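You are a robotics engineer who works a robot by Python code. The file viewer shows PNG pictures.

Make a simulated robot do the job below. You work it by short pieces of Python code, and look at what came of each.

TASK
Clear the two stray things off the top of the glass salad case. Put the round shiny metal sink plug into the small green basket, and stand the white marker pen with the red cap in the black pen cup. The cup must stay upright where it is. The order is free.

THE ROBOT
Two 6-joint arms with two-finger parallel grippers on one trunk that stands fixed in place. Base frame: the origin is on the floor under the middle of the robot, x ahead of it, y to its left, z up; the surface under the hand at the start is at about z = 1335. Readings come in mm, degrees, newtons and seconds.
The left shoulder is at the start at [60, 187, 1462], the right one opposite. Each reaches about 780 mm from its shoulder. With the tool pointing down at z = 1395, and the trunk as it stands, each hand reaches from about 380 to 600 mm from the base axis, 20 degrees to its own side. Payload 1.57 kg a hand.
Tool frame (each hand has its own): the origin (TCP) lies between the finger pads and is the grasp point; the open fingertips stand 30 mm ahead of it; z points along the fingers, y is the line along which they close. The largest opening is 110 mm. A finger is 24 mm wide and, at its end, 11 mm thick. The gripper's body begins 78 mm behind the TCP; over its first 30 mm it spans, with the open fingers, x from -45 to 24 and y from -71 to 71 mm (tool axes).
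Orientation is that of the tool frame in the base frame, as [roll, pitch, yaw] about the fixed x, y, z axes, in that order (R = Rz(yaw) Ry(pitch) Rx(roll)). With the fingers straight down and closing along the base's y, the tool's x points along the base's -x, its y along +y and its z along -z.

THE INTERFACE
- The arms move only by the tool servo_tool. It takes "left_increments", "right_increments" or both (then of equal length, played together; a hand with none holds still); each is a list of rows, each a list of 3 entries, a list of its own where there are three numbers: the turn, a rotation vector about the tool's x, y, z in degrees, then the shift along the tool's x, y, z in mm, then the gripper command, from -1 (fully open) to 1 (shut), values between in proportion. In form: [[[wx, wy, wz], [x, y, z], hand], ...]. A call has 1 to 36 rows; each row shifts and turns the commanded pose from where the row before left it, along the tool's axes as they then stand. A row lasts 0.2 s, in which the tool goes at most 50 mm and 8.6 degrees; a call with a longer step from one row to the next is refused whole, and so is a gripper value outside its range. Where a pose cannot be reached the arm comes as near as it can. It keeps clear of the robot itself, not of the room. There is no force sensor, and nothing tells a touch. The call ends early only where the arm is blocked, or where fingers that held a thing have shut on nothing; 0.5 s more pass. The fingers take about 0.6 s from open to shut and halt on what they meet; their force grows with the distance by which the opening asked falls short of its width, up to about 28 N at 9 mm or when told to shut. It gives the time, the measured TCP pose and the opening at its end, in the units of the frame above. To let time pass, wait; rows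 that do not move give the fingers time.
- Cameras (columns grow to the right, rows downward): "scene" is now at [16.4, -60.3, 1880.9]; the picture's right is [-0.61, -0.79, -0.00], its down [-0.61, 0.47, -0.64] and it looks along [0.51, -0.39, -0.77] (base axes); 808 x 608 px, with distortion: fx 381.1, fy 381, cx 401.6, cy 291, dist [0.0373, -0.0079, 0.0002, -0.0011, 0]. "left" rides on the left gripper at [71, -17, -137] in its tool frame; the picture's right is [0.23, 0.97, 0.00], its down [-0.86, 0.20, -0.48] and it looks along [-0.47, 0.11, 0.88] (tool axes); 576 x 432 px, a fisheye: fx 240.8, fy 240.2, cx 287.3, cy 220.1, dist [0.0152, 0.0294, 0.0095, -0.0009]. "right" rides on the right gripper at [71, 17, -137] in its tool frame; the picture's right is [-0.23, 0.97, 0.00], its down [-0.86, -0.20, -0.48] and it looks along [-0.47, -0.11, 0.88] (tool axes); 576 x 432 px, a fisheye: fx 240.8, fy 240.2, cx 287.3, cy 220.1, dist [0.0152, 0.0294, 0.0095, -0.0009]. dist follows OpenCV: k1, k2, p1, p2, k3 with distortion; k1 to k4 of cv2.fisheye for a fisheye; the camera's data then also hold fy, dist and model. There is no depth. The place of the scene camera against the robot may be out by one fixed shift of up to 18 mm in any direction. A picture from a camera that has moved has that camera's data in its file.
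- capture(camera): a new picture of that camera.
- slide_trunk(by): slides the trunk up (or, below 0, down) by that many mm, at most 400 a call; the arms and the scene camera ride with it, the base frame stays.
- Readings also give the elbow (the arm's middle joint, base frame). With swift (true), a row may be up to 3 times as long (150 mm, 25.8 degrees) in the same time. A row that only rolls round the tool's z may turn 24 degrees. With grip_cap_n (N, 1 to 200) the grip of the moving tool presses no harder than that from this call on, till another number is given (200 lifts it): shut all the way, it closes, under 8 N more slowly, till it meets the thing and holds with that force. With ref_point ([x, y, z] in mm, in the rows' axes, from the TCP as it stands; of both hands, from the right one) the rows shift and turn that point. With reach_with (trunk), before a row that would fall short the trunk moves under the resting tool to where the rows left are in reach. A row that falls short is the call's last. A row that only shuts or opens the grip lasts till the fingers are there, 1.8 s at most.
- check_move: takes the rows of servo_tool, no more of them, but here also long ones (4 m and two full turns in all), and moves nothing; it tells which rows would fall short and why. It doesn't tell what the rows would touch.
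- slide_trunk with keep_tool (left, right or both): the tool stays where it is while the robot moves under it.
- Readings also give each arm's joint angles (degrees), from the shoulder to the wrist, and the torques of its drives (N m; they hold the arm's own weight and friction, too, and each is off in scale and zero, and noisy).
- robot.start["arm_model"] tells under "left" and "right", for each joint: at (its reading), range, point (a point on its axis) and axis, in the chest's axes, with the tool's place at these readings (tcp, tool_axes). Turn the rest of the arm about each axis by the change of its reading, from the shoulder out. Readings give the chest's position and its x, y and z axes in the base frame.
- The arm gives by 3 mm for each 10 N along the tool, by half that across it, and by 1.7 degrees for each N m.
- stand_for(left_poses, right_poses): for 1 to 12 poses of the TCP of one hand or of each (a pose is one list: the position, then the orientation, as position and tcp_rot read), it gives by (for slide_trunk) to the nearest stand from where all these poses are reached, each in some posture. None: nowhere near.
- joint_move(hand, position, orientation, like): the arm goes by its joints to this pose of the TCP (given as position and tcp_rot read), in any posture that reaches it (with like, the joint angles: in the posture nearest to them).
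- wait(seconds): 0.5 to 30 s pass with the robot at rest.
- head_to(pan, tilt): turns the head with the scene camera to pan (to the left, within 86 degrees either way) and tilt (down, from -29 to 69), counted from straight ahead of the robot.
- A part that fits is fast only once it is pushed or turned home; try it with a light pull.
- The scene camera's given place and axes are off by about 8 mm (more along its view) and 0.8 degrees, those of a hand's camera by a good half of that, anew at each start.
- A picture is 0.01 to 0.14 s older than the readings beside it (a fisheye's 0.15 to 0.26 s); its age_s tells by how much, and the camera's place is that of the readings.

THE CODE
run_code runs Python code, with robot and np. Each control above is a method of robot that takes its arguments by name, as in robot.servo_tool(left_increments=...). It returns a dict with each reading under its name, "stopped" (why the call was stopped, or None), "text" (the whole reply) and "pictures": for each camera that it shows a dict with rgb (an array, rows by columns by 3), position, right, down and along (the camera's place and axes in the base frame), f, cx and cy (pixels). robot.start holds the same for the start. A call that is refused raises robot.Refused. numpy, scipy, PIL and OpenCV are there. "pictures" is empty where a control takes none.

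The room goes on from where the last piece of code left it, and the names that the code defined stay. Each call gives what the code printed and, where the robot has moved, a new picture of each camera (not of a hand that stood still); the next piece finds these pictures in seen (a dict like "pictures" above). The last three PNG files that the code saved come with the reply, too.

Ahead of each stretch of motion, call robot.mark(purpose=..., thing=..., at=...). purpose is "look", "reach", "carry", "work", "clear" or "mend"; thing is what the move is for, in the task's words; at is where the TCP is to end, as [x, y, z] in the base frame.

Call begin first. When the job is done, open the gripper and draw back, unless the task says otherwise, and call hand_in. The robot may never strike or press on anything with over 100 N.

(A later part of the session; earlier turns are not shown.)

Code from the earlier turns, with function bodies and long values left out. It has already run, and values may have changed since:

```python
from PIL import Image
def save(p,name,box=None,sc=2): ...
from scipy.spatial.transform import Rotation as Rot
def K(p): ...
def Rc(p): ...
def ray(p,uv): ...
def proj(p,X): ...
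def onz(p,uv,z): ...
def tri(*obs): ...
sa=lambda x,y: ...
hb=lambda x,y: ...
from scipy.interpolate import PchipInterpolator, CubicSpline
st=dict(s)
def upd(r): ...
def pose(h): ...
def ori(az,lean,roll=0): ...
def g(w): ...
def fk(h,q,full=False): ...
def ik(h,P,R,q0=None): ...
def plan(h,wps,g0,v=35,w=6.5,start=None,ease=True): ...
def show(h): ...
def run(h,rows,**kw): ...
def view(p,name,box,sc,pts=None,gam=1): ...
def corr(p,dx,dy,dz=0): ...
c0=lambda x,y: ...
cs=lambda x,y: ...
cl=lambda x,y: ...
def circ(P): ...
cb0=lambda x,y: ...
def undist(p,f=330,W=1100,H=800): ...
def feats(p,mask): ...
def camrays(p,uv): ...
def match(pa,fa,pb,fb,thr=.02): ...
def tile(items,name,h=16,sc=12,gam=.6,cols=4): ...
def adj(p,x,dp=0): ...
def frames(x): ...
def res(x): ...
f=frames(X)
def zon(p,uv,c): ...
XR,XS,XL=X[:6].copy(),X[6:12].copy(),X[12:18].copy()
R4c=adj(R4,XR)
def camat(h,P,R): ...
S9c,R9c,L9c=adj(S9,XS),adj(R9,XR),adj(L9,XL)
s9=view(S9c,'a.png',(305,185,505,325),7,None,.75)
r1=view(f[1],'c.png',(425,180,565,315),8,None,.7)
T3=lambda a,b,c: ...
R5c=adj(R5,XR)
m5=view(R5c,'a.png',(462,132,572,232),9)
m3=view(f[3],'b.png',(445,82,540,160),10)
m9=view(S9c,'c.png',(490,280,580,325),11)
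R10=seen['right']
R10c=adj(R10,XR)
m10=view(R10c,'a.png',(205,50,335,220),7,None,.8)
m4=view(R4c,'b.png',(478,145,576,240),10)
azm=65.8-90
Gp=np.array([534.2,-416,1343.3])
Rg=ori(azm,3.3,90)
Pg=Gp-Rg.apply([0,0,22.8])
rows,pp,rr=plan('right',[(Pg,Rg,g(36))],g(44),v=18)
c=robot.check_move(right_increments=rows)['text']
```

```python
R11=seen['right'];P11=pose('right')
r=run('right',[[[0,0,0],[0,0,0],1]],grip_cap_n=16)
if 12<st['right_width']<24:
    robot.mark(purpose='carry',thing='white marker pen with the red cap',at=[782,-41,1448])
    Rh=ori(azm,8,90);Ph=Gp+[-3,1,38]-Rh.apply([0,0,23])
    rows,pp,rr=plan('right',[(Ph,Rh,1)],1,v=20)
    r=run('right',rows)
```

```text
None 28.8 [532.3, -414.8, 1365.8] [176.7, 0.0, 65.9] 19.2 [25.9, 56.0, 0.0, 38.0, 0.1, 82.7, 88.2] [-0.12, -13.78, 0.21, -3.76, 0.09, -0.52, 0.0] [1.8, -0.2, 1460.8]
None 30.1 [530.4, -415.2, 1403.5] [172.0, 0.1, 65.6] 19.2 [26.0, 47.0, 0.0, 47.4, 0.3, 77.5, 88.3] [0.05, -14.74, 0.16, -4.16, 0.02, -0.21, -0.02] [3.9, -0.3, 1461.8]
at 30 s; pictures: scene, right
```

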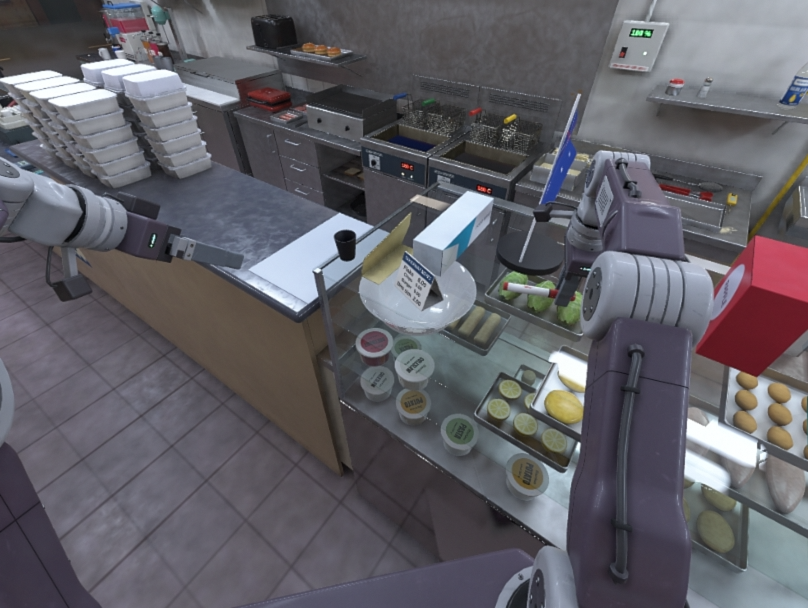

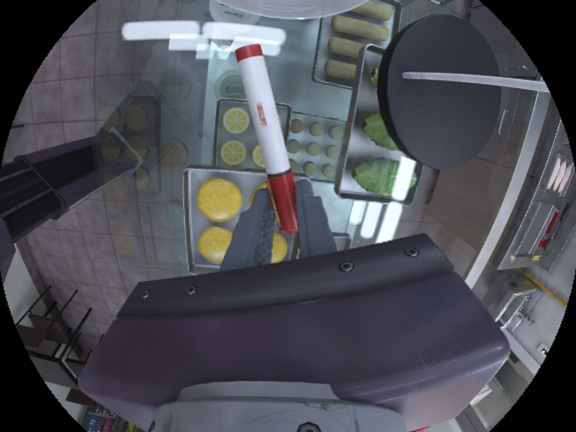

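```python
R12=seen['right'];S12=seen['scene'];P12=pose('right');R12c=adj(R12,XR);R11c=adj(R11,XR)
print('pole base',tri((R10c,(394,79.5)),(R11c,(433,72)),(f[3],(522,171))))
def intool(p,P,uv,z):
    o,d=ray(p,uv);o=P[1].inv().apply(o-P[0]);d=P[1].inv().apply(d);return o+d*(z-o[2])/d[2]
print('tail in tool',intool(R12c,P12,(247.3,47.5),23),'joint',intool(R12c,P12,(279.5,173),23))
# obstacle clouds
def seg(a,b,n=12): return np.linspace(np.array(a,float),np.array(b,float),n)
def wall(a,b,zt): return np.vstack([seg((*a,z),(*b,z),20) for z in np.linspace(1335,zt,6)])
PL=pose('left')
def boxpts(x,y,z,n=5): return np.array([(a,b,c) for a in np.linspace(*x,n) for b in np.linspace(*y,n+3) for c in np.linspace(*z,n)])
def handpts(w,sy=1): return np.vstack([boxpts((-12,12),(-w/2-14,w/2+14),(-78,30)),boxpts((-45,30),(-75,75),(-165,-78)),boxpts((50,105),(sy*17-25,sy*17+25),(-180,-125),4),boxpts((-45,45),(-45,45),(-243,-165),3)])
obs=dict(flag=np.vstack([seg((682,-408,1335),(682,-408,1720),40),wall((682,-408),(830,-560),1700)]),menu=np.vstack([wall((593,-178),(686,-136),1418),seg((582,-150,1335),(675,-109,1335))]),
  box=np.vstack([wall((735,-163),(684,-220),1410),wall((735,-163),(915,-325),1410),wall((684,-220),(865,-380),1410)]),yellow=np.vstack([wall((718,-38),(860,-175),1395),seg((680,-76,1337),(716,-40,1337))]),
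  cup=np.array([(797+26*np.cos(a),-15+26*np.sin(a),1396) for a in np.linspace(0,6.28,24)]),left=PL[0]+PL[1].apply(handpts(110,-1)),red=np.vstack([wall((330,-673),(398,-611),1520),wall((398,-611),(500,-720),1520)]))
from scipy.spatial import cKDTree
trees={k:cKDTree(v) for k,v in obs.items()}
mk=seg((-26,0,23),(111,0,23),20)
def clear(pp,rr,q=None):
    for p_,r_ in zip(pp,rr):
        q,e=ik('right',p_,r_,q);H=p_+r_.apply(handpts(20));Mk=p_+r_.apply(mk);J=fk('right',q,True)[2];A=seg(J[3],J[5],10)
        print(p_.round(),q[[0,1,3,4,5,6]].round(),round(e,1),'zmin',round(H[:,2].min()),round(Mk[:,2].min()),{k:(int(t.query(H)[0].min()),int(t.query(Mk)[0].min()-8),int(t.query(A)[0].min()-65)) for k,t in trees.items() if min(t.query(H)[0].min(),t.query(Mk)[0].min(),t.query(A)[0].min()-65)<90})
tailT=np.array([111,0,23.])
Rhov=ori(-3,84,8);Phov=np.array([797,-15,1422])-Rhov.apply(tailT)
qh,e=ik('right',Phov,Rhov,[-20,60,0,40,-110,30,120]);print(qh,e)
q0=np.array(st['right_joint angles'])
for t in(.2,.4,.6,.8):
    q=q0+(qh-q0)*t;p_,r_=fk('right',q);print(t,p_,r_.apply([0,0,1]).round(2).tolist(),r_.apply([1,0,0]).round(2).tolist())
```

```text
pole base (array([ 679.5, -400.3, 1355.2]), array([1.1, 3.9, 4.3]))
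tail in tool [112.2   0.1  23. ] joint [22.8  0.1 23. ]
[ -19.4   56.8    0.    47.7 -109.1   23.6  121.1] 3.2121364005261054e-13
0.2 [ 577.8 -428.7 1411.9] [0.18, -0.41, -0.89] [0.31, 0.89, -0.34]
0.4 [ 647.9 -406.6 1447. ] [0.38, -0.63, -0.68] [0.18, 0.77, -0.61]
0.6 [ 722.9 -328.7 1492.2] [0.65, -0.63, -0.42] [0.06, 0.6, -0.8]
0.8 [ 776.2 -195.9 1526.5] [0.89, -0.41, -0.21] [-0.03, 0.39, -0.92]
at 30 s; pictures: none, as the robot has not moved
```

```python
Q=np.array([q0,[18,34,0,57,-7,69,89],[3,32,0,64,-33,51,95],[-11,41,0,60,-72,33,107],qh])
cs_=CubicSpline([0,.25,.5,.75,1],Q,bc_type='natural')
n=21;sp=np.ones(n);sp[[0,-1]]=.35;sp[[1,-2]]=.7;ts=np.cumsum(sp)/sp.sum()
pm,rm=fk('right',q0);dP=P12[0]-pm;dR=P12[1]*rm.inv()
pp=[];rr=[]
for t in ts:
    p_,r_=fk('right',cs_(t));pp.append(p_+dP*(1-t));rr.append(Rot.from_rotvec(dR.as_rotvec()*(1-t))*r_)
def torows(h,pp,rr,gs):
    p,r=pose(h);rows=[]
    for i,(a,b) in enumerate(zip(pp,rr)):
        rows.append([np.degrees((r.inv()*b).as_rotvec()).tolist(),r.inv().apply(a-p).tolist(),float(gs[i] if hasattr(gs,'__len__') else gs)]);p,r=a,b
    return rows
rows=torows('right',pp,rr,1)
clear(pp,rr,q0)
print(dP,max(np.linalg.norm(a[0]) for a in rows),max(np.linalg.norm(a[1]) for a in rows))
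print(robot.check_move(right_increments=rows)['text'])
```

```text
[ 532. -412. 1410.] [26. 46. 48. -0. 77. 88.] 0.0 zmin 1377 1387 {'flag': (81, 123, 119)}
[ 535. -407. 1424.] [25. 44. 49. -1. 76. 88.] 0.0 zmin 1390 1400 {'flag': (80, 124, 123)}
[ 538. -398. 1442.] [23. 41. 51. -1. 75. 88.] 0.0 zmin 1407 1416 {'flag': (82, 124, 130)}
[ 542. -390. 1459.] [22. 38. 53. -3. 73. 88.] 0.0 zmin 1423 1430 {'flag': (86, 123, 138)}
[ 547. -382. 1472.] [20. 36. 55. -5. 71. 89.] 0.0 zmin 1436 1440 {'flag': (89, 121, 146)}
[ 554. -374. 1483.] [17. 34. 57. -8. 68. 89.] 0.0 zmin 1445 1446 {'flag': (89, 116, 154)}
[ 564. -365. 1492.] [ 15.  32.  59. -12.  65.  90.] 0.0 zmin 1453 1448 {'flag': (87, 107, 163)}
[ 578. -355. 1499.] [ 12.  32.  61. -17.  61.  91.] 0.0 zmin 1459 1447 {'flag': (79, 94, 173), 'menu': (166, 78, 258)}
[ 595. -343. 1506.] [  8.  31.  63. -23.  57.  92.] 0.0 zmin 1466 1446 {'flag': (69, 79, 185), 'menu': (154, 74, 246), 'box': (149, 71, 287)}
[ 615. -329. 1514.] [  5.  32.  64. -29.  53.  94.] 0.0 zmin 1474 1446 {'flag': (68, 66, 199), 'menu': (143, 71, 233), 'box': (134, 55, 278)}
[ 638. -310. 1523.] [  1.  33.  64. -37.  49.  96.] 0.0 zmin 1485 1447 {'flag': (78, 64, 214), 'menu': (132, 68, 221), 'box': (121, 40, 269)}
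[ 662. -288. 1534.] [ -2.  34.  64. -45.  45.  98.] 0.0 zmin 1497 1450 {'flag': (88, 81, 230), 'menu': (124, 64, 210), 'box': (113, 34, 261)}
[ 686. -260. 1545.] [ -5.  36.  63. -53.  41. 101.] 0.0 zmin 1509 1454 {'menu': (120, 58, 200), 'box': (106, 37, 255)}
[ 708. -228. 1554.] [ -8.  38.  62. -61.  37. 103.] 0.0 zmin 1520 1458 {'menu': (117, 52, 191), 'box': (110, 40, 248)}
[ 728. -194. 1559.] [-10.  40.  61. -70.  34. 106.] 0.0 zmin 1511 1459 {'menu': (115, 57, 183), 'box': (124, 44, 243), 'yellow': (164, 81, 259)}
[ 745. -160. 1561.] [-13.  43.  59. -78.  31. 109.] 0.0 zmin 1500 1457 {'menu': (112, 72, 176), 'box': (123, 60, 238), 'yellow': (147, 61, 241)}
[ 759. -127. 1559.] [-14.  46.  56. -86.  29. 112.] 0.0 zmin 1488 1452 {'box': (128, 81, 232), 'yellow': (131, 49, 224), 'cup': (167, 70, 263)}
[ 770.  -95. 1554.] [-16.  50.  54. -94.  27. 115.] 0.0 zmin 1474 1445 {'yellow': (114, 46, 207), 'cup': (151, 47, 246)}
[ 779.  -63. 1545.] [ -18.   53.   51. -101.   25.  118.] 0.0 zmin 1459 1435 {'yellow': (98, 53, 190), 'cup': (135, 30, 230)}
[ 783.  -41. 1538.] [ -19.   56.   49. -106.   24.  120.] 0.0 zmin 1448 1426 {'yellow': (89, 62, 180), 'cup': (125, 26, 219)}
[ 785.  -30. 1534.] [ -19.   57.   48. -109.   24.  121.] 0.0 zmin 1442 1422 {'yellow': (85, 68, 175), 'cup': (120, 28, 215)}
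[ 0.3 -2.5 -1.9] 8.907690018698768 39.86140921695245
every row is in reach
at 30 s; pictures: scene
```

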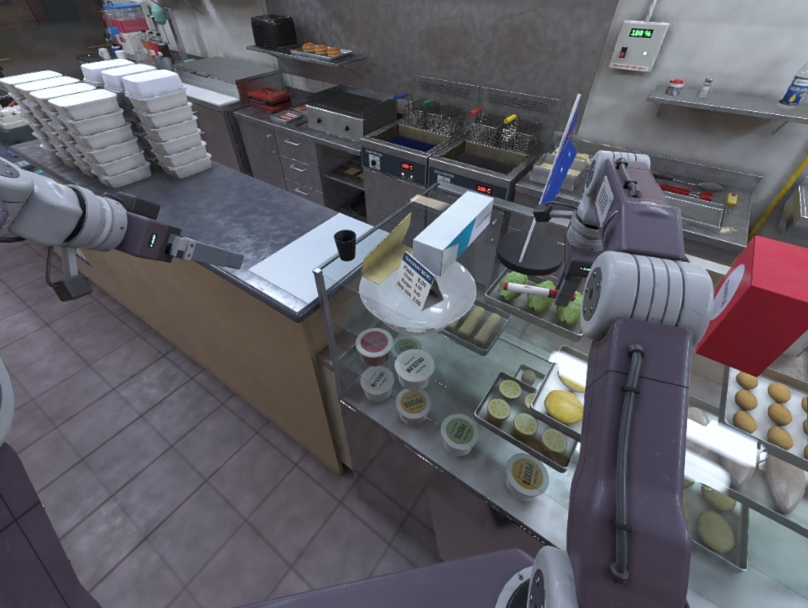

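```python
yb=onz(S9c,s9(683,415),1337);yt=zon(S9c,s9(742,188),yb[:2]);print(yb,yt)
# top edge of the stand: intersect the two viewing planes
def plane(p,a,b):
    o,d1=ray(p,a);_,d2=ray(p,b);n=np.cross(d1,d2);return o,n/np.linalg.norm(n)
o,nn=plane(f[1],r1(873,440),r1(488,1020))
tops=[]
for u in[(415,518),(742,188)]:
    a,d=ray(S9c,s9(*u));tops.append(a+d*np.dot(o-a,nn)/np.dot(d,nn))
print(tops)
n=25;sp=np.ones(n);sp[[0,-1]]=.35;sp[[1,-2]]=.7;ts=np.cumsum(sp)/sp.sum()
pp=[];rr=[]
for t in ts:
    p_,r_=fk('right',cs_(t));pp.append(p_+dP*(1-t)+[0,0,12*np.sin(np.pi*t)]);rr.append(Rot.from_rotvec(dR.as_rotvec()*(1-t))*r_)
rows=torows('right',pp,rr,1)
c=robot.check_move(right_increments=rows)['text'];print(c)
if 'every row' in c and max(t[2] for t in tops)<1420:
    r=run('right',rows)
```

```text
[ 822.7 -156.8 1337. ] [ 818.7 -176.5 1430.4]
[array([ 708.9,  -51.6, 1390.6]), array([ 821.8, -177.2, 1428.5])]
every row is in reach
at 30 s; pictures: scene
```

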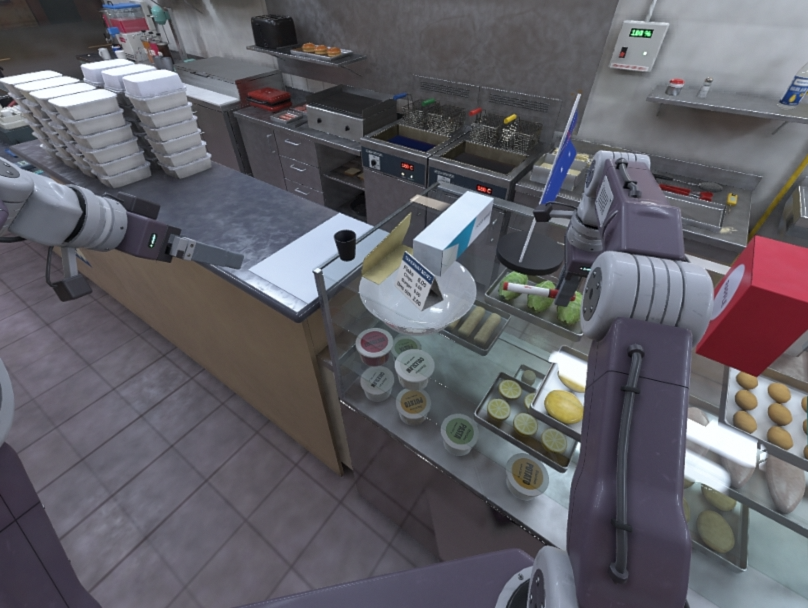

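```python
obs['yellow']=np.vstack([seg(a,b,25) for a,b in zip(seg((716,-40,1337),(712,-48,1392),6),seg((823,-157,1337),(822,-177,1432),6))]+[seg((680,-76,1337),(716,-40,1337))]);trees['yellow']=cKDTree(obs['yellow'])
mins={k:min(min(t.query(p_+r_.apply(mk))[0].min()-8,t.query(p_+r_.apply(handpts(20)))[0].min()) for p_,r_ in zip(pp,rr)) for k,t in trees.items()};print(mins)
if min(mins.values())>22:
    r=run('right',rows)
```

```text
{'flag': np.float64(64.2222912945322), 'menu': np.float64(59.41562317658256), 'box': np.float64(45.2947664226507), 'yellow': np.float64(42.161449848937174), 'cup': np.float64(27.51574757485878), 'left': np.float64(107.57061180522585), 'red': np.float64(190.7311885053159)}
None 36.2 [783.8, -30.0, 1535.6] [126.3, 80.1, 122.7] 19.2 [-19.4, 56.8, 0.0, 47.5, -109.0, 23.8, 121.0] [0.07, -16.83, 0.14, -5.17, -0.44, 0.47, 0.0] [3.8, 1.6, 1461.8]
at 36 s; pictures: scene, right
```

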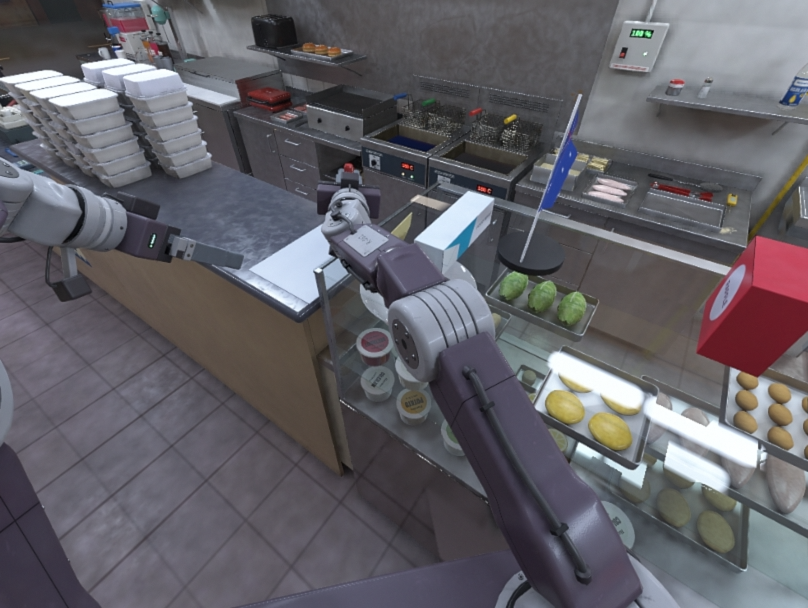

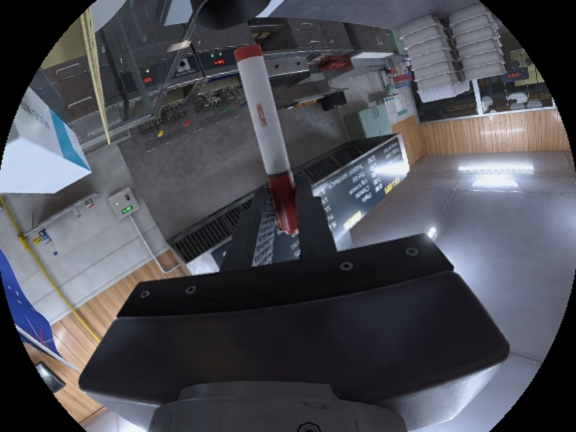

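```python
R13=seen['right'];P13=pose('right');R13c=adj(R13,XR)
L13=robot.capture(camera='left')['pictures']['left'];L13c=adj(L13,XL)
def ring(c,r,n=24): return [(c[0]+r*np.cos(a),c[1]+r*np.sin(a),c[2]) for a in np.linspace(0,2*np.pi,n,endpoint=False)]
tailT=np.array([112,0,23.]);mk=seg((-25,0,23),tailT,8)
pts=ring((797,-15,1396),25.5)+ring((797,-15,1335),18,12)+list(P13[0]+P13[1].apply(mk))
print(pts[-1])
v13=view(R13c,'a.png',(170,0,310,90),8,pts,.55)
l13=view(L13c,'b.png',(205,145,295,260),8,pts,.55)
```

```text
[ 796.2  -15.1 1422.9]
at 36 s; pictures: a.png, b.png
```

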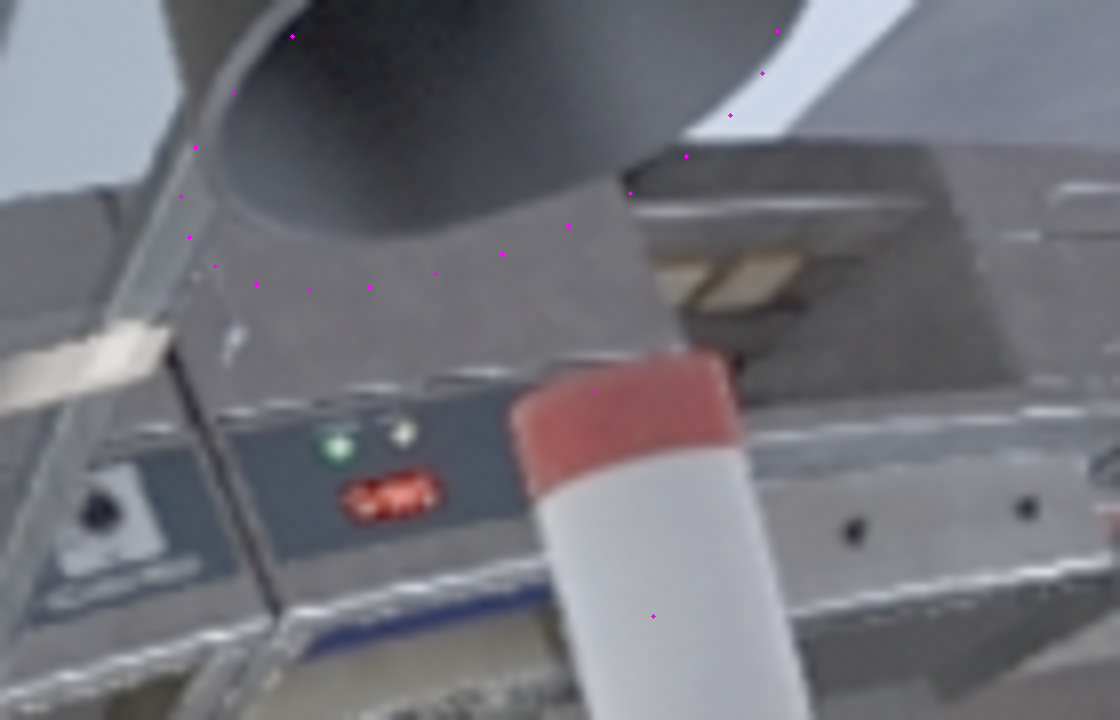

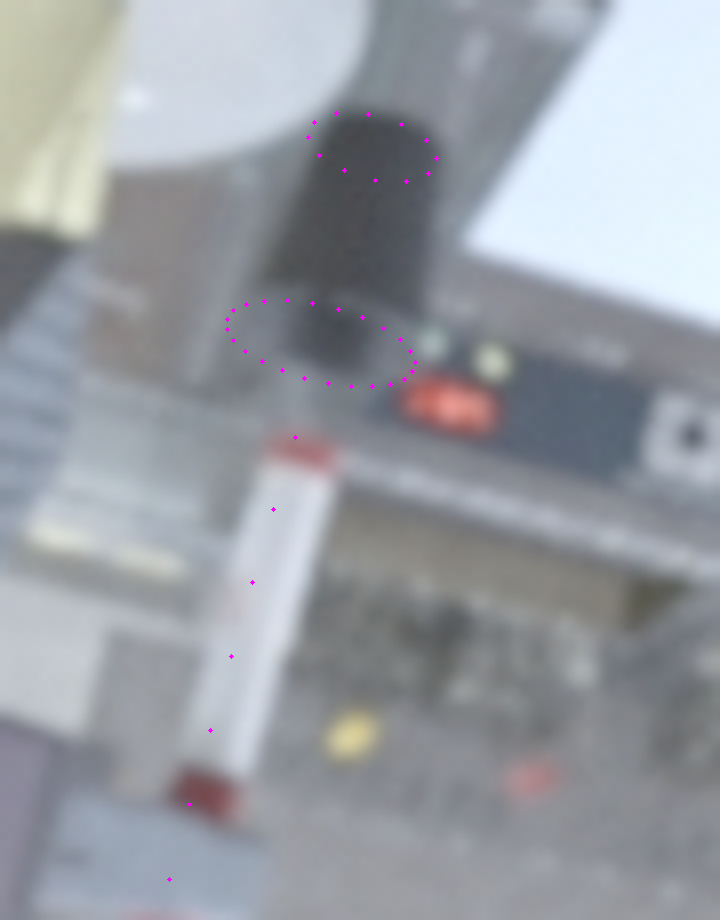

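```python
Rf=ori(-4,84,16.5);xx=Rf.apply([1,0,0]);d=xx.copy();d[2]=0;d/=np.linalg.norm(d)
cc=np.array([796.3,-15,0]);Bf=cc+d*5+[0,0,1345]
Rm=ori(-3.5,84,12.5);Bm=cc+d*0+[0,0,1382]
rows,pp,rr=plan('right',[(Bm-Rm.apply(tailT),Rm,1),(Bf-Rf.apply(tailT),Rf,1)],1,v=14)
clear(pp,rr)
c=robot.check_move(right_increments=rows)['text'];print(c)
mins={k:min(t.query(p_+r_.apply(handpts(20)))[0].min() for p_,r_ in zip(pp,rr)) for k,t in trees.items()};print(mins)
if 'every row' in c and min(mins.values())>15: r=run('right',rows)
```

```text
[ 784.  -31. 1531.] [ -19.   56.   49. -112.   24.  125.] 0.0 zmin 1439 1418 {'yellow': (84, 79, 172), 'cup': (117, 25, 214)}
[ 784.  -34. 1522.] [ -19.   57.   51. -116.   25.  130.] 0.0 zmin 1430 1410 {'menu': (80, 154, 144), 'yellow': (79, 77, 166), 'cup': (108, 20, 208)}
[ 784.  -36. 1509.] [ -19.   57.   53. -120.   26.  136.] 0.0 zmin 1417 1397 {'menu': (67, 152, 134), 'yellow': (74, 75, 157), 'cup': (95, 16, 202)}
[ 783.  -38. 1495.] [ -19.   58.   54. -124.   27.  142.] 0.0 zmin 1405 1384 {'menu': (55, 151, 126), 'box': (87, 145, 196), 'yellow': (71, 74, 149), 'cup': (82, 14, 195)}
[ 783.  -40. 1482.] [ -18.   59.   55. -127.   28.  147.] 0.0 zmin 1392 1371 {'menu': (45, 150, 119), 'box': (81, 143, 190), 'yellow': (59, 73, 141), 'cup': (69, 13, 189)}
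[ 782.  -41. 1468.] [ -18.   60.   56. -130.   30.  152.] 0.0 zmin 1379 1358 {'menu': (39, 147, 113), 'box': (76, 140, 186), 'yellow': (48, 71, 135), 'cup': (55, 9, 185)}
[ 782.  -41. 1459.] [ -19.   61.   57. -132.   31.  154.] 0.0 zmin 1369 1349 {'menu': (37, 146, 109), 'box': (74, 137, 183), 'yellow': (40, 71, 131), 'cup': (46, 8, 182)}
[ 781.  -41. 1454.] [ -19.   61.   57. -132.   31.  156.] 0.0 zmin 1365 1345 {'menu': (35, 145, 108), 'box': (73, 136, 182), 'yellow': (36, 70, 129), 'cup': (42, 6, 180)}
every row is in reach
{'flag': np.float64(288.2376442961717), 'menu': np.float64(35.649929404857275), 'box': np.float64(73.82674866380978), 'yellow': np.float64(36.27816045521408), 'cup': np.float64(42.23441922392851), 'left': np.float64(107.705637602883), 'red': np.float64(541.6522167045806)}
None 38.2 [780.7, -40.9, 1452.9] [110.2, 72.7, 105.7] 19.2 [-18.6, 61.1, 0.0, 57.6, -133.2, 31.1, 156.4] [-0.04, -16.93, 0.19, -5.01, -0.45, 1.06, 0.04] [3.7, 1.7, 1461.8]
at 38 s; pictures: scene, right
```

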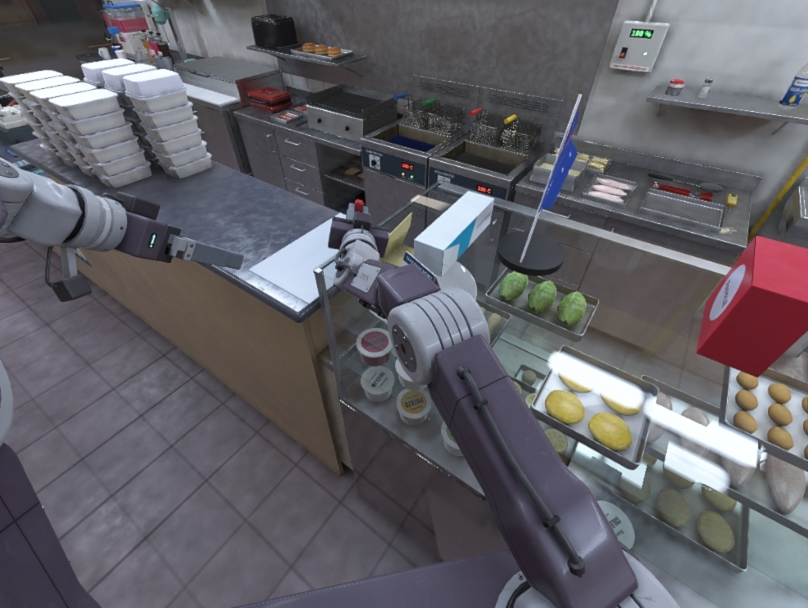

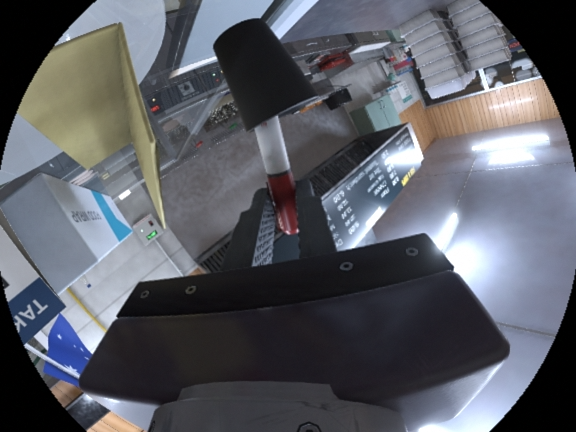

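```python
R14=seen['right'];P14=pose('right');R14c=adj(R14,XR)
L14=robot.capture(camera='left')['pictures']['left'];L14c=adj(L14,XL)
pts=ring((796.3,-15,1393),25.5)+ring((796.3,-15,1335),18,12)+list(P14[0]+P14[1].apply(mk))
print(pts[-1])
b=dict(R14c);b['rgb']=(.6*R14['rgb']+.4*R13['rgb']).astype(np.uint8)
v14=view(b,'a.png',(190,5,340,145),7,pts,.6)
l14=view(L14c,'b.png',(205,145,295,260),8,pts,.55)
```

```text
[ 794.5  -10.3 1343.6]
at 38 s; pictures: a.png, b.png
```

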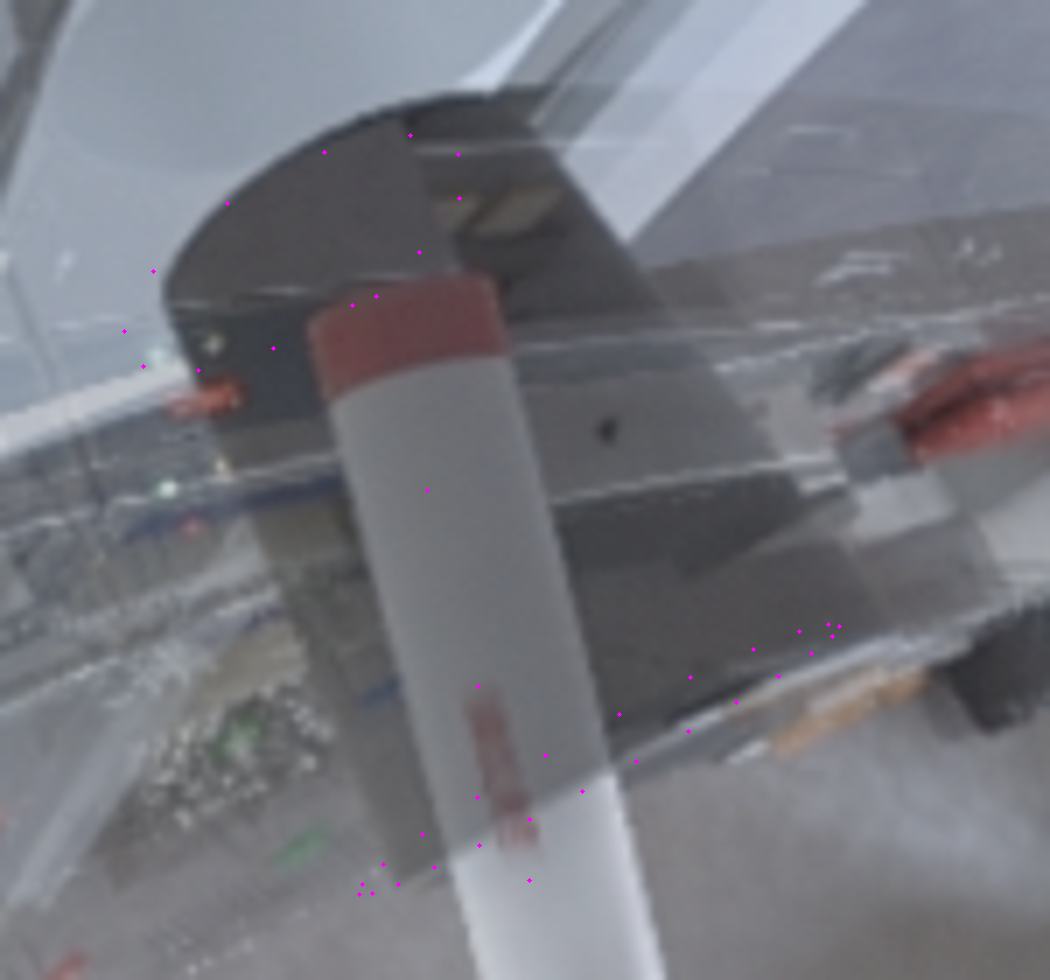

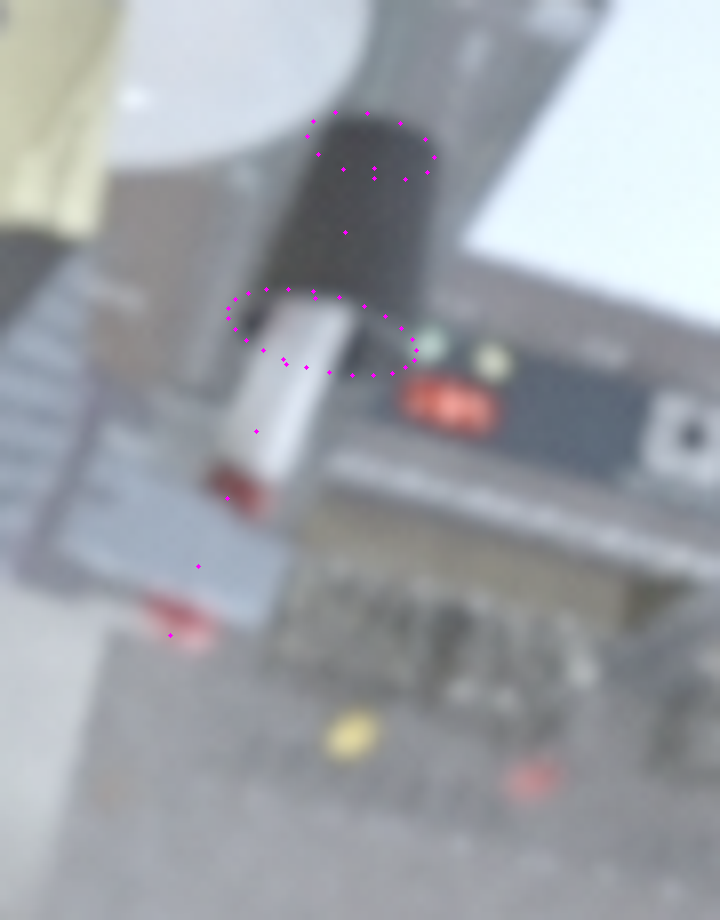

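```python
def cr(p): return np.array(Image.fromarray((255*(p['rgb']/255.)**.55).astype(np.uint8)).crop((225,145,275,205)).resize((500,600),Image.BICUBIC)).astype(float)
a,b_=cr(L13),cr(L14)
Image.fromarray(np.hstack([a,b_,np.clip(128+4*(b_-a),0,255)]).astype(np.uint8)).save('a.png')
v14=view(R14c,'b.png',(195,5,335,145),7,None,.6)
```

```text
at 38 s; pictures: a.png, b.png
```

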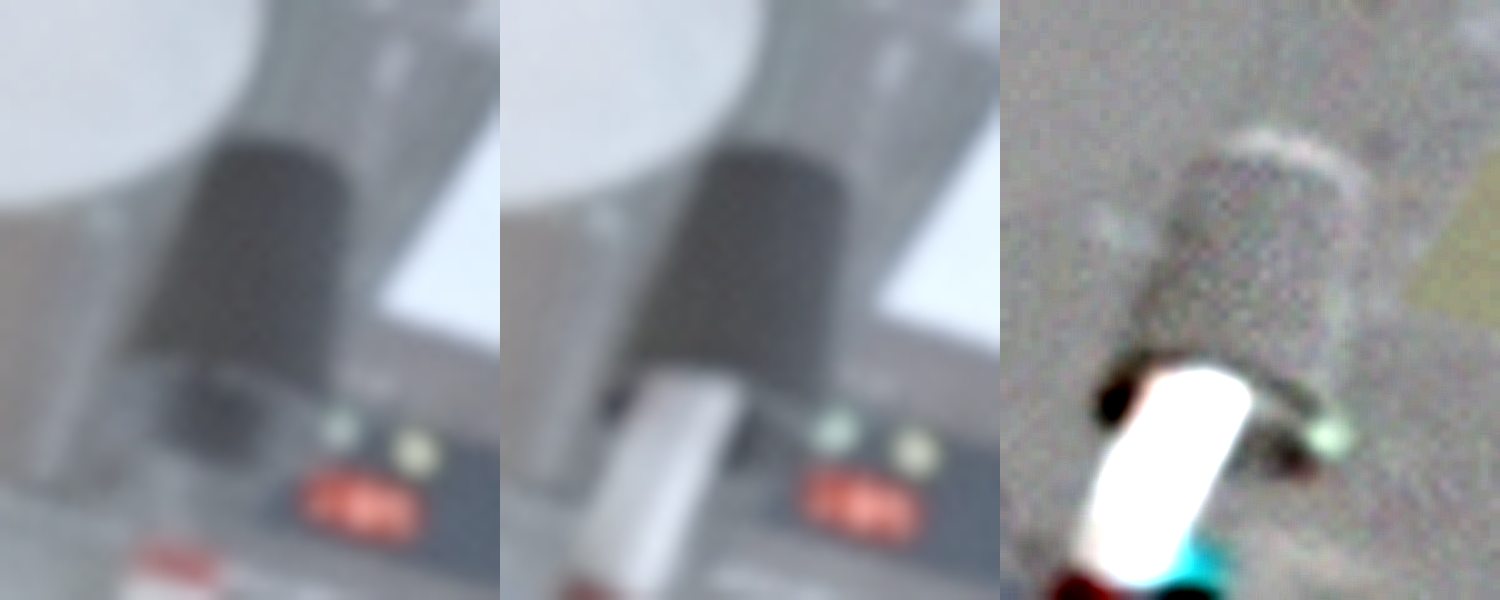

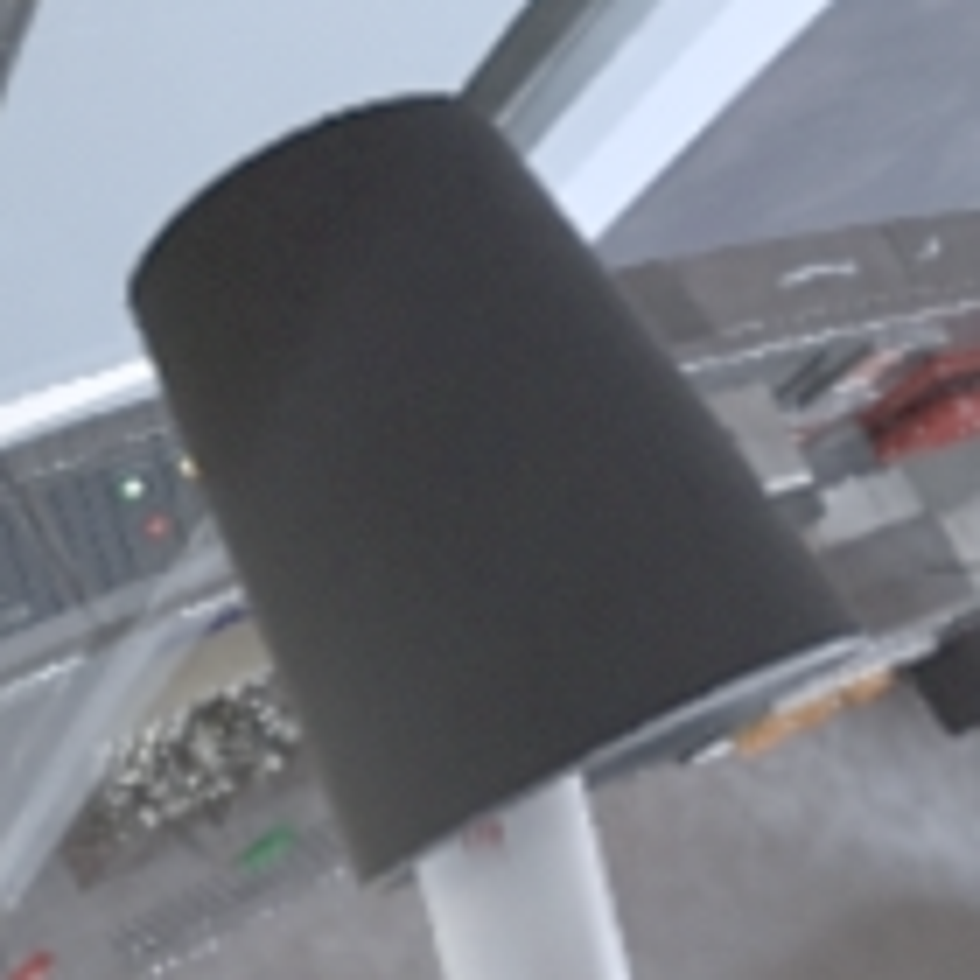

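```python
v=P14[1].inv().apply(d*3+[0,0,-3.0])
r=run('right',[[[0,0,0],(v/2).tolist(),1]]*2)
R15=robot.capture(camera='right')['pictures']['right'];L15=robot.capture(camera='left')['pictures']['left'];P15=pose('right')
print(P15[0]+P15[1].apply(tailT))
a,b_=cr(L13),cr(L15)
Image.fromarray(np.hstack([a,b_,np.clip(128+4*(b_-a),0,255)]).astype(np.uint8)).save('a.png')
b=adj(R15,XR);b['rgb']=(.7*R15['rgb']+.3*R13['rgb']).astype(np.uint8)
v15=view(b,'b.png',(190,5,340,145),7,None,.6)
```

```text
None 38.9 [780.7, -37.9, 1449.8] [110.3, 72.7, 105.7] 19.2 [-18.9, 61.6, 0.0, 57.3, -132.9, 31.4, 156.2] [-0.2, -16.2, 0.2, -5.26, -0.44, 0.99, 0.02] [3.7, 1.6, 1461.8]
[ 794.5   -7.3 1340.5]
at 39 s; pictures: scene, right, a.png, b.png
```

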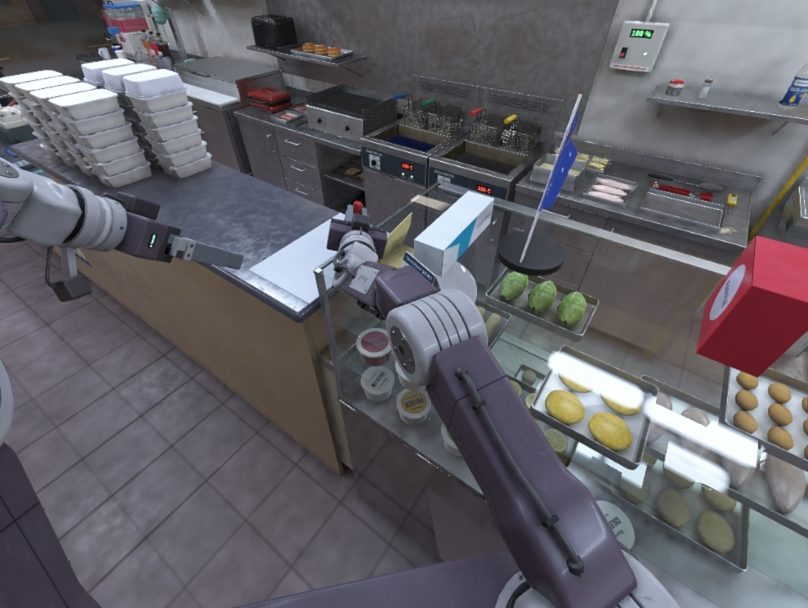

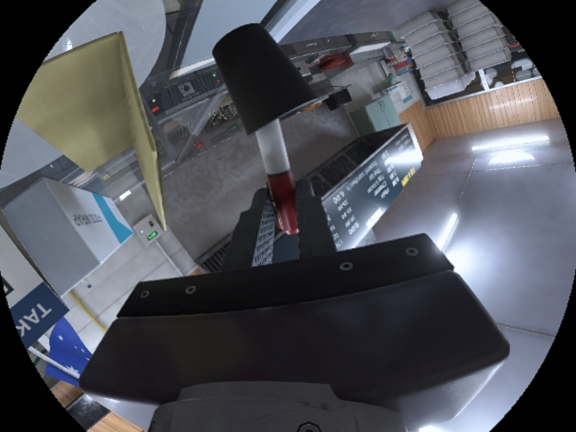

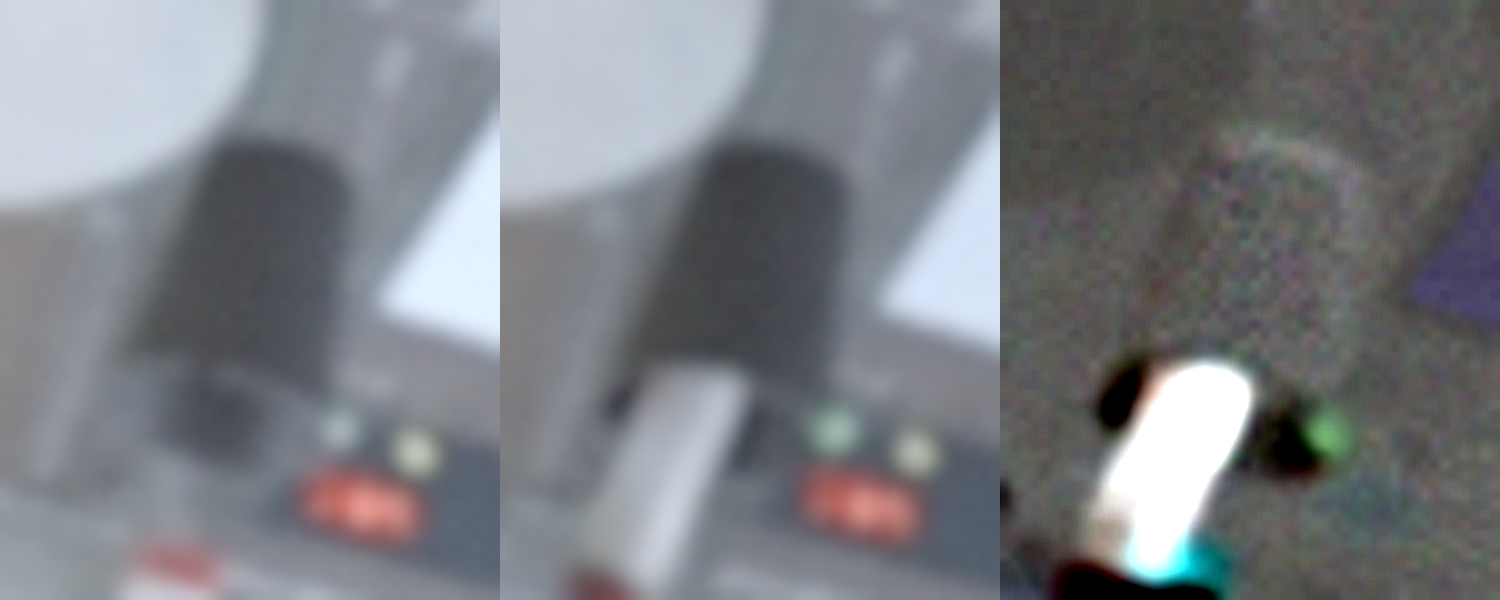

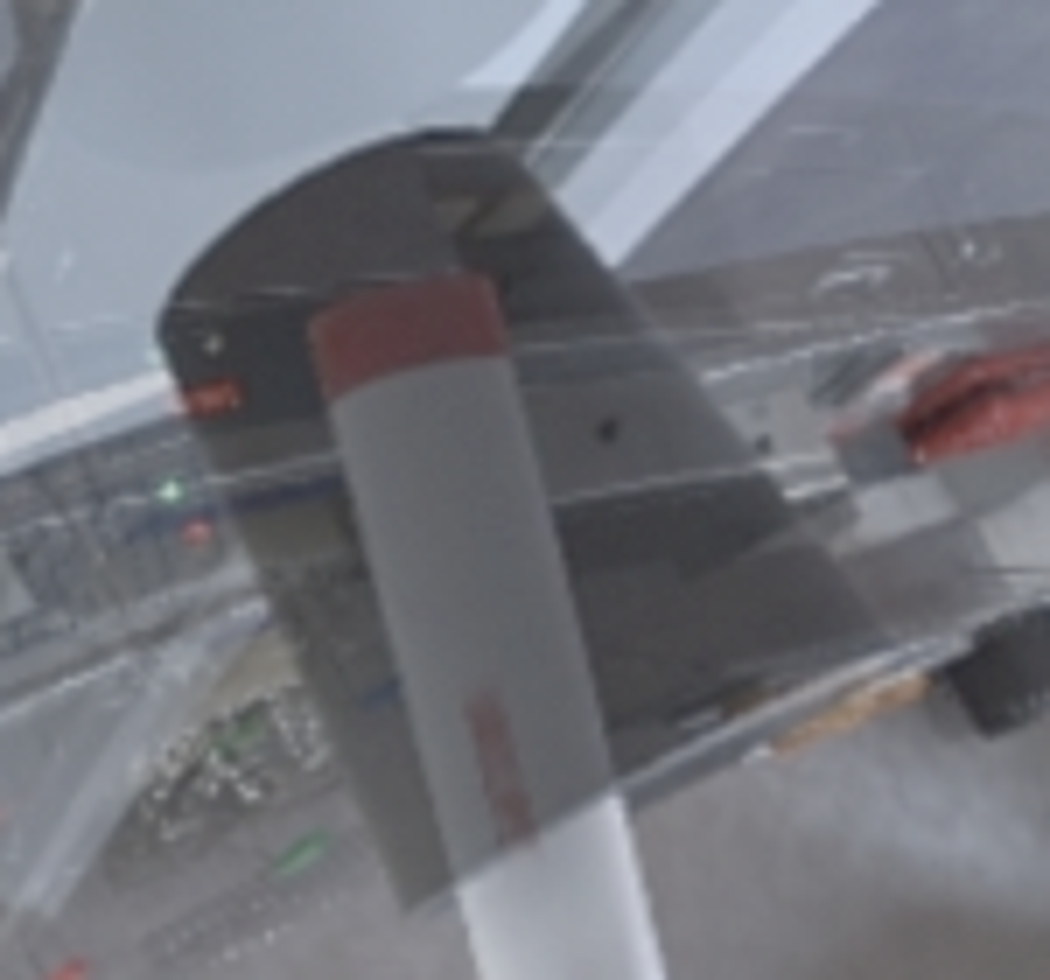

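```python
robot.mark(purpose='clear',thing='white marker pen with the red cap',at=[660,-45,1500])
r=run('right',[[[0,0,0],[0,0,0],g(w)] for w in(23,28,36,50)])
L16=robot.capture(camera='left')['pictures']['left'];R16=robot.capture(camera='right')['pictures']['right']
a,b_=cr(L15),cr(L16)
Image.fromarray(np.hstack([a,b_,np.clip(128+4*(b_-a),0,255)]).astype(np.uint8)).save('a.png')
v16=view(R16,'b.png',(180,5,370,260),4,None,.6)
```

```text
None 40.3 [780.9, -38.0, 1449.7] [110.3, 72.3, 105.8] 50.4 [-18.9, 61.6, 0.0, 57.1, -132.6, 31.2, 156.2] [-0.07, -16.56, 0.14, -4.97, -0.43, 0.93, 0.03] [3.7, 1.5, 1461.8]
at 40 s; pictures: scene, right, a.png, b.png
```

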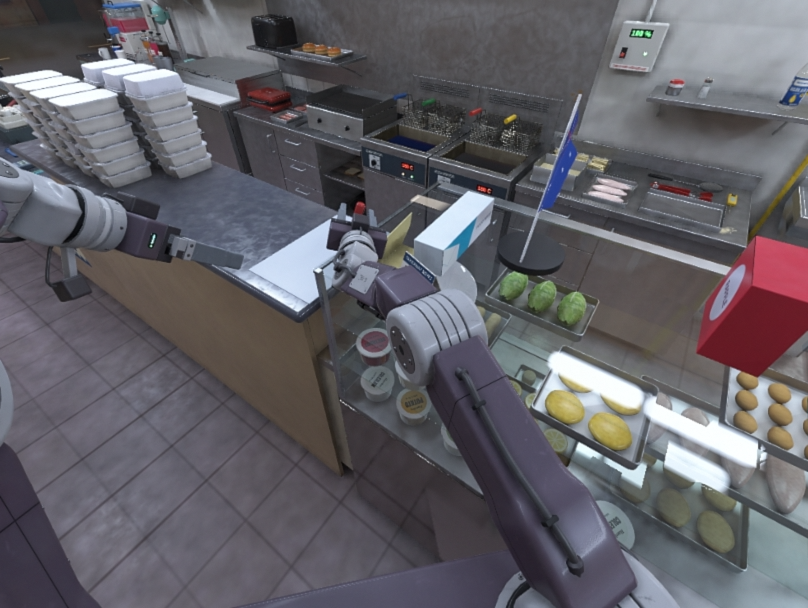

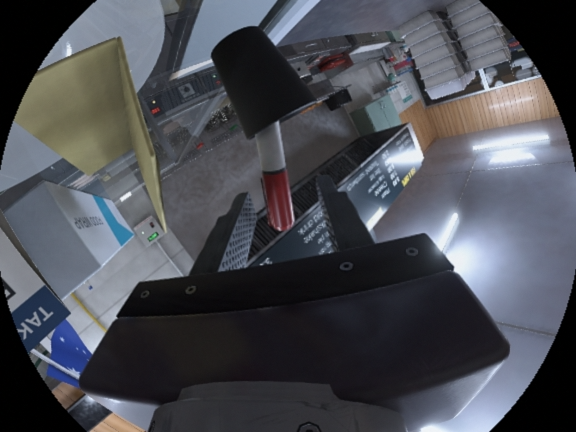

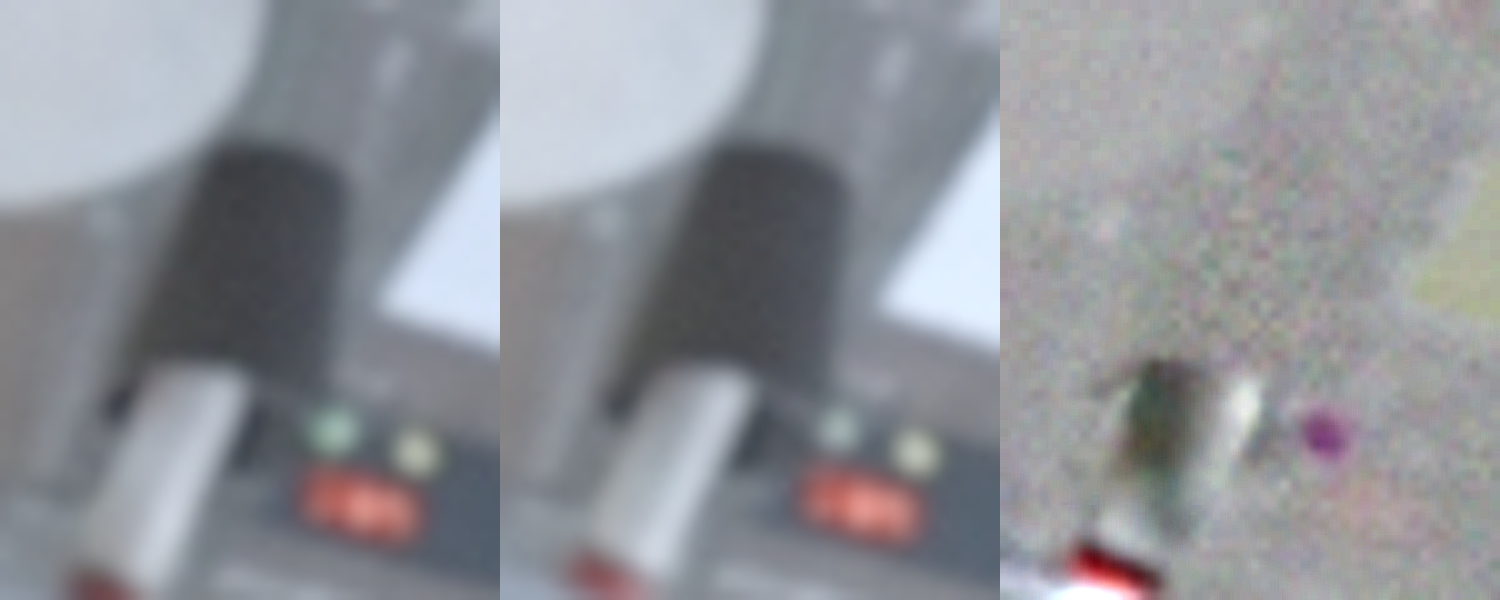

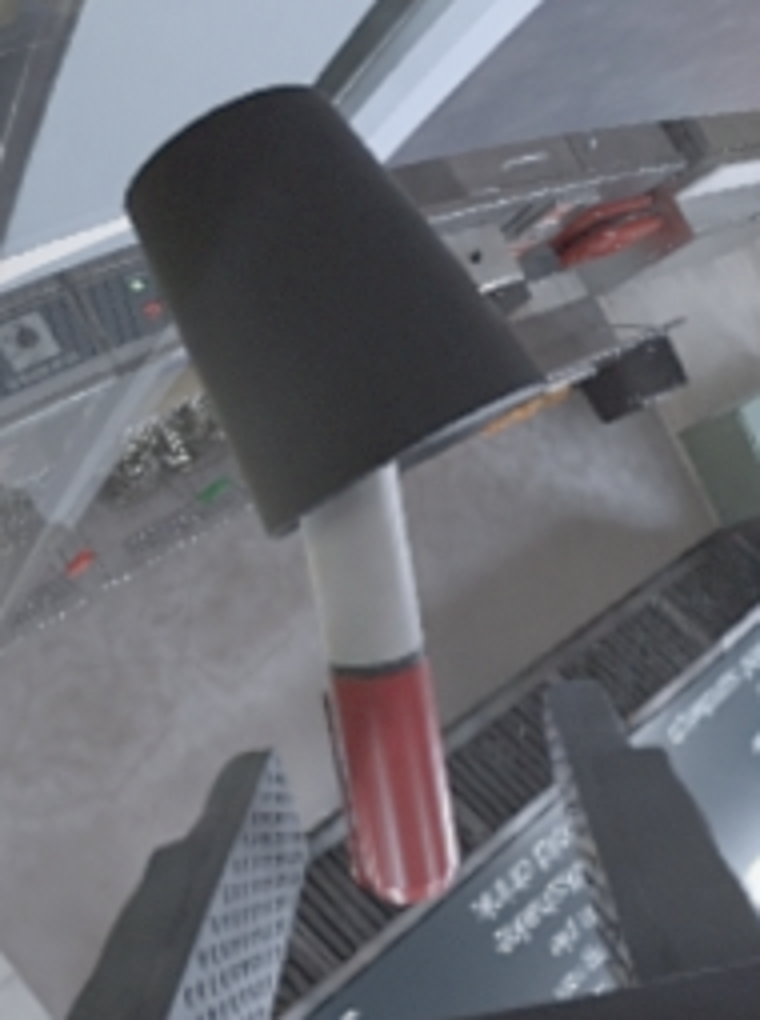

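```python
Pn,Rn=pose('right')
wps=[(Pn-Rn.apply([0,0,38])+[0,0,14],ori(-4,81,14),g(54)),((645,-60,1540),ori(-6,62,22),-1)]
rows,pp,rr=plan('right',wps,g(50),v=28)
clear(pp,rr)
c=robot.check_move(right_increments=rows)['text'];print(c)
mins={k:round(min(t.query(p_+r_.apply(handpts((1-a[2])*55)))[0].min() for p_,r_,a in zip(pp,rr,rows))) for k,t in trees.items()};print(mins)
if 'every row' in c and min(mins.values())>20:
    robot.mark(purpose='clear',thing='white marker pen with the red cap',at=[645,-60,1540])
    r=run('right',rows)
```

```text
[ 772.  -37. 1453.] [ -19.   59.   61. -133.   32.  157.] 0.0 zmin 1366 1344 {'menu': (37, 141, 114), 'box': (81, 135, 191), 'yellow': (40, 65, 138), 'cup': (39, 7, 189)}
[ 755.  -36. 1462.] [ -20.   54.   68. -133.   33.  156.] 0.0 zmin 1377 1351 {'menu': (46, 127, 127), 'yellow': (50, 51, 159), 'cup': (47, 0, 210)}
[ 731.  -36. 1475.] [ -21.   47.   76. -127.   32.  152.] 0.0 zmin 1397 1364 {'menu': (61, 113, 149), 'yellow': (56, 33, 190), 'cup': (63, 21, 239)}
[ 709.  -38. 1489.] [ -22.   41.   80. -117.   29.  145.] 0.0 zmin 1422 1379 {'menu': (80, 108, 174), 'yellow': (64, 28, 222), 'cup': (83, 52, 270), 'left': (84, 244, 113)}
[ 687.  -43. 1504.] [ -22.   35.   84. -104.   27.  134.] 0.0 zmin 1449 1396 {'yellow': (81, 42, 254)}
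[ 666.  -50. 1521.] [-22.  30.  85. -87.  26. 119.] 0.0 zmin 1478 1415 {'yellow': (103, 67, 286)}
[ 652.  -56. 1533.] [-22.  26.  86. -74.  26. 107.] 0.0 zmin 1499 1430 {}
[ 645.  -60. 1540.] [-22.  24.  85. -67.  26. 100.] 0.0 zmin 1508 1438 {}
every row is in reach
{'flag': 279, 'menu': 38, 'box': 82, 'yellow': 34, 'cup': 40, 'left': 85, 'red': 502}
None 42.5 [644.1, -60.7, 1540.6] [145.4, 55.3, 133.7] 110.0 [-22.2, 24.8, 0.0, 84.6, -66.5, 27.4, 99.7] [-0.29, -11.31, 0.17, -5.26, -0.4, -0.16, -0.01] [3.4, 0.8, 1461.3]
at 42 s; pictures: scene, right
```

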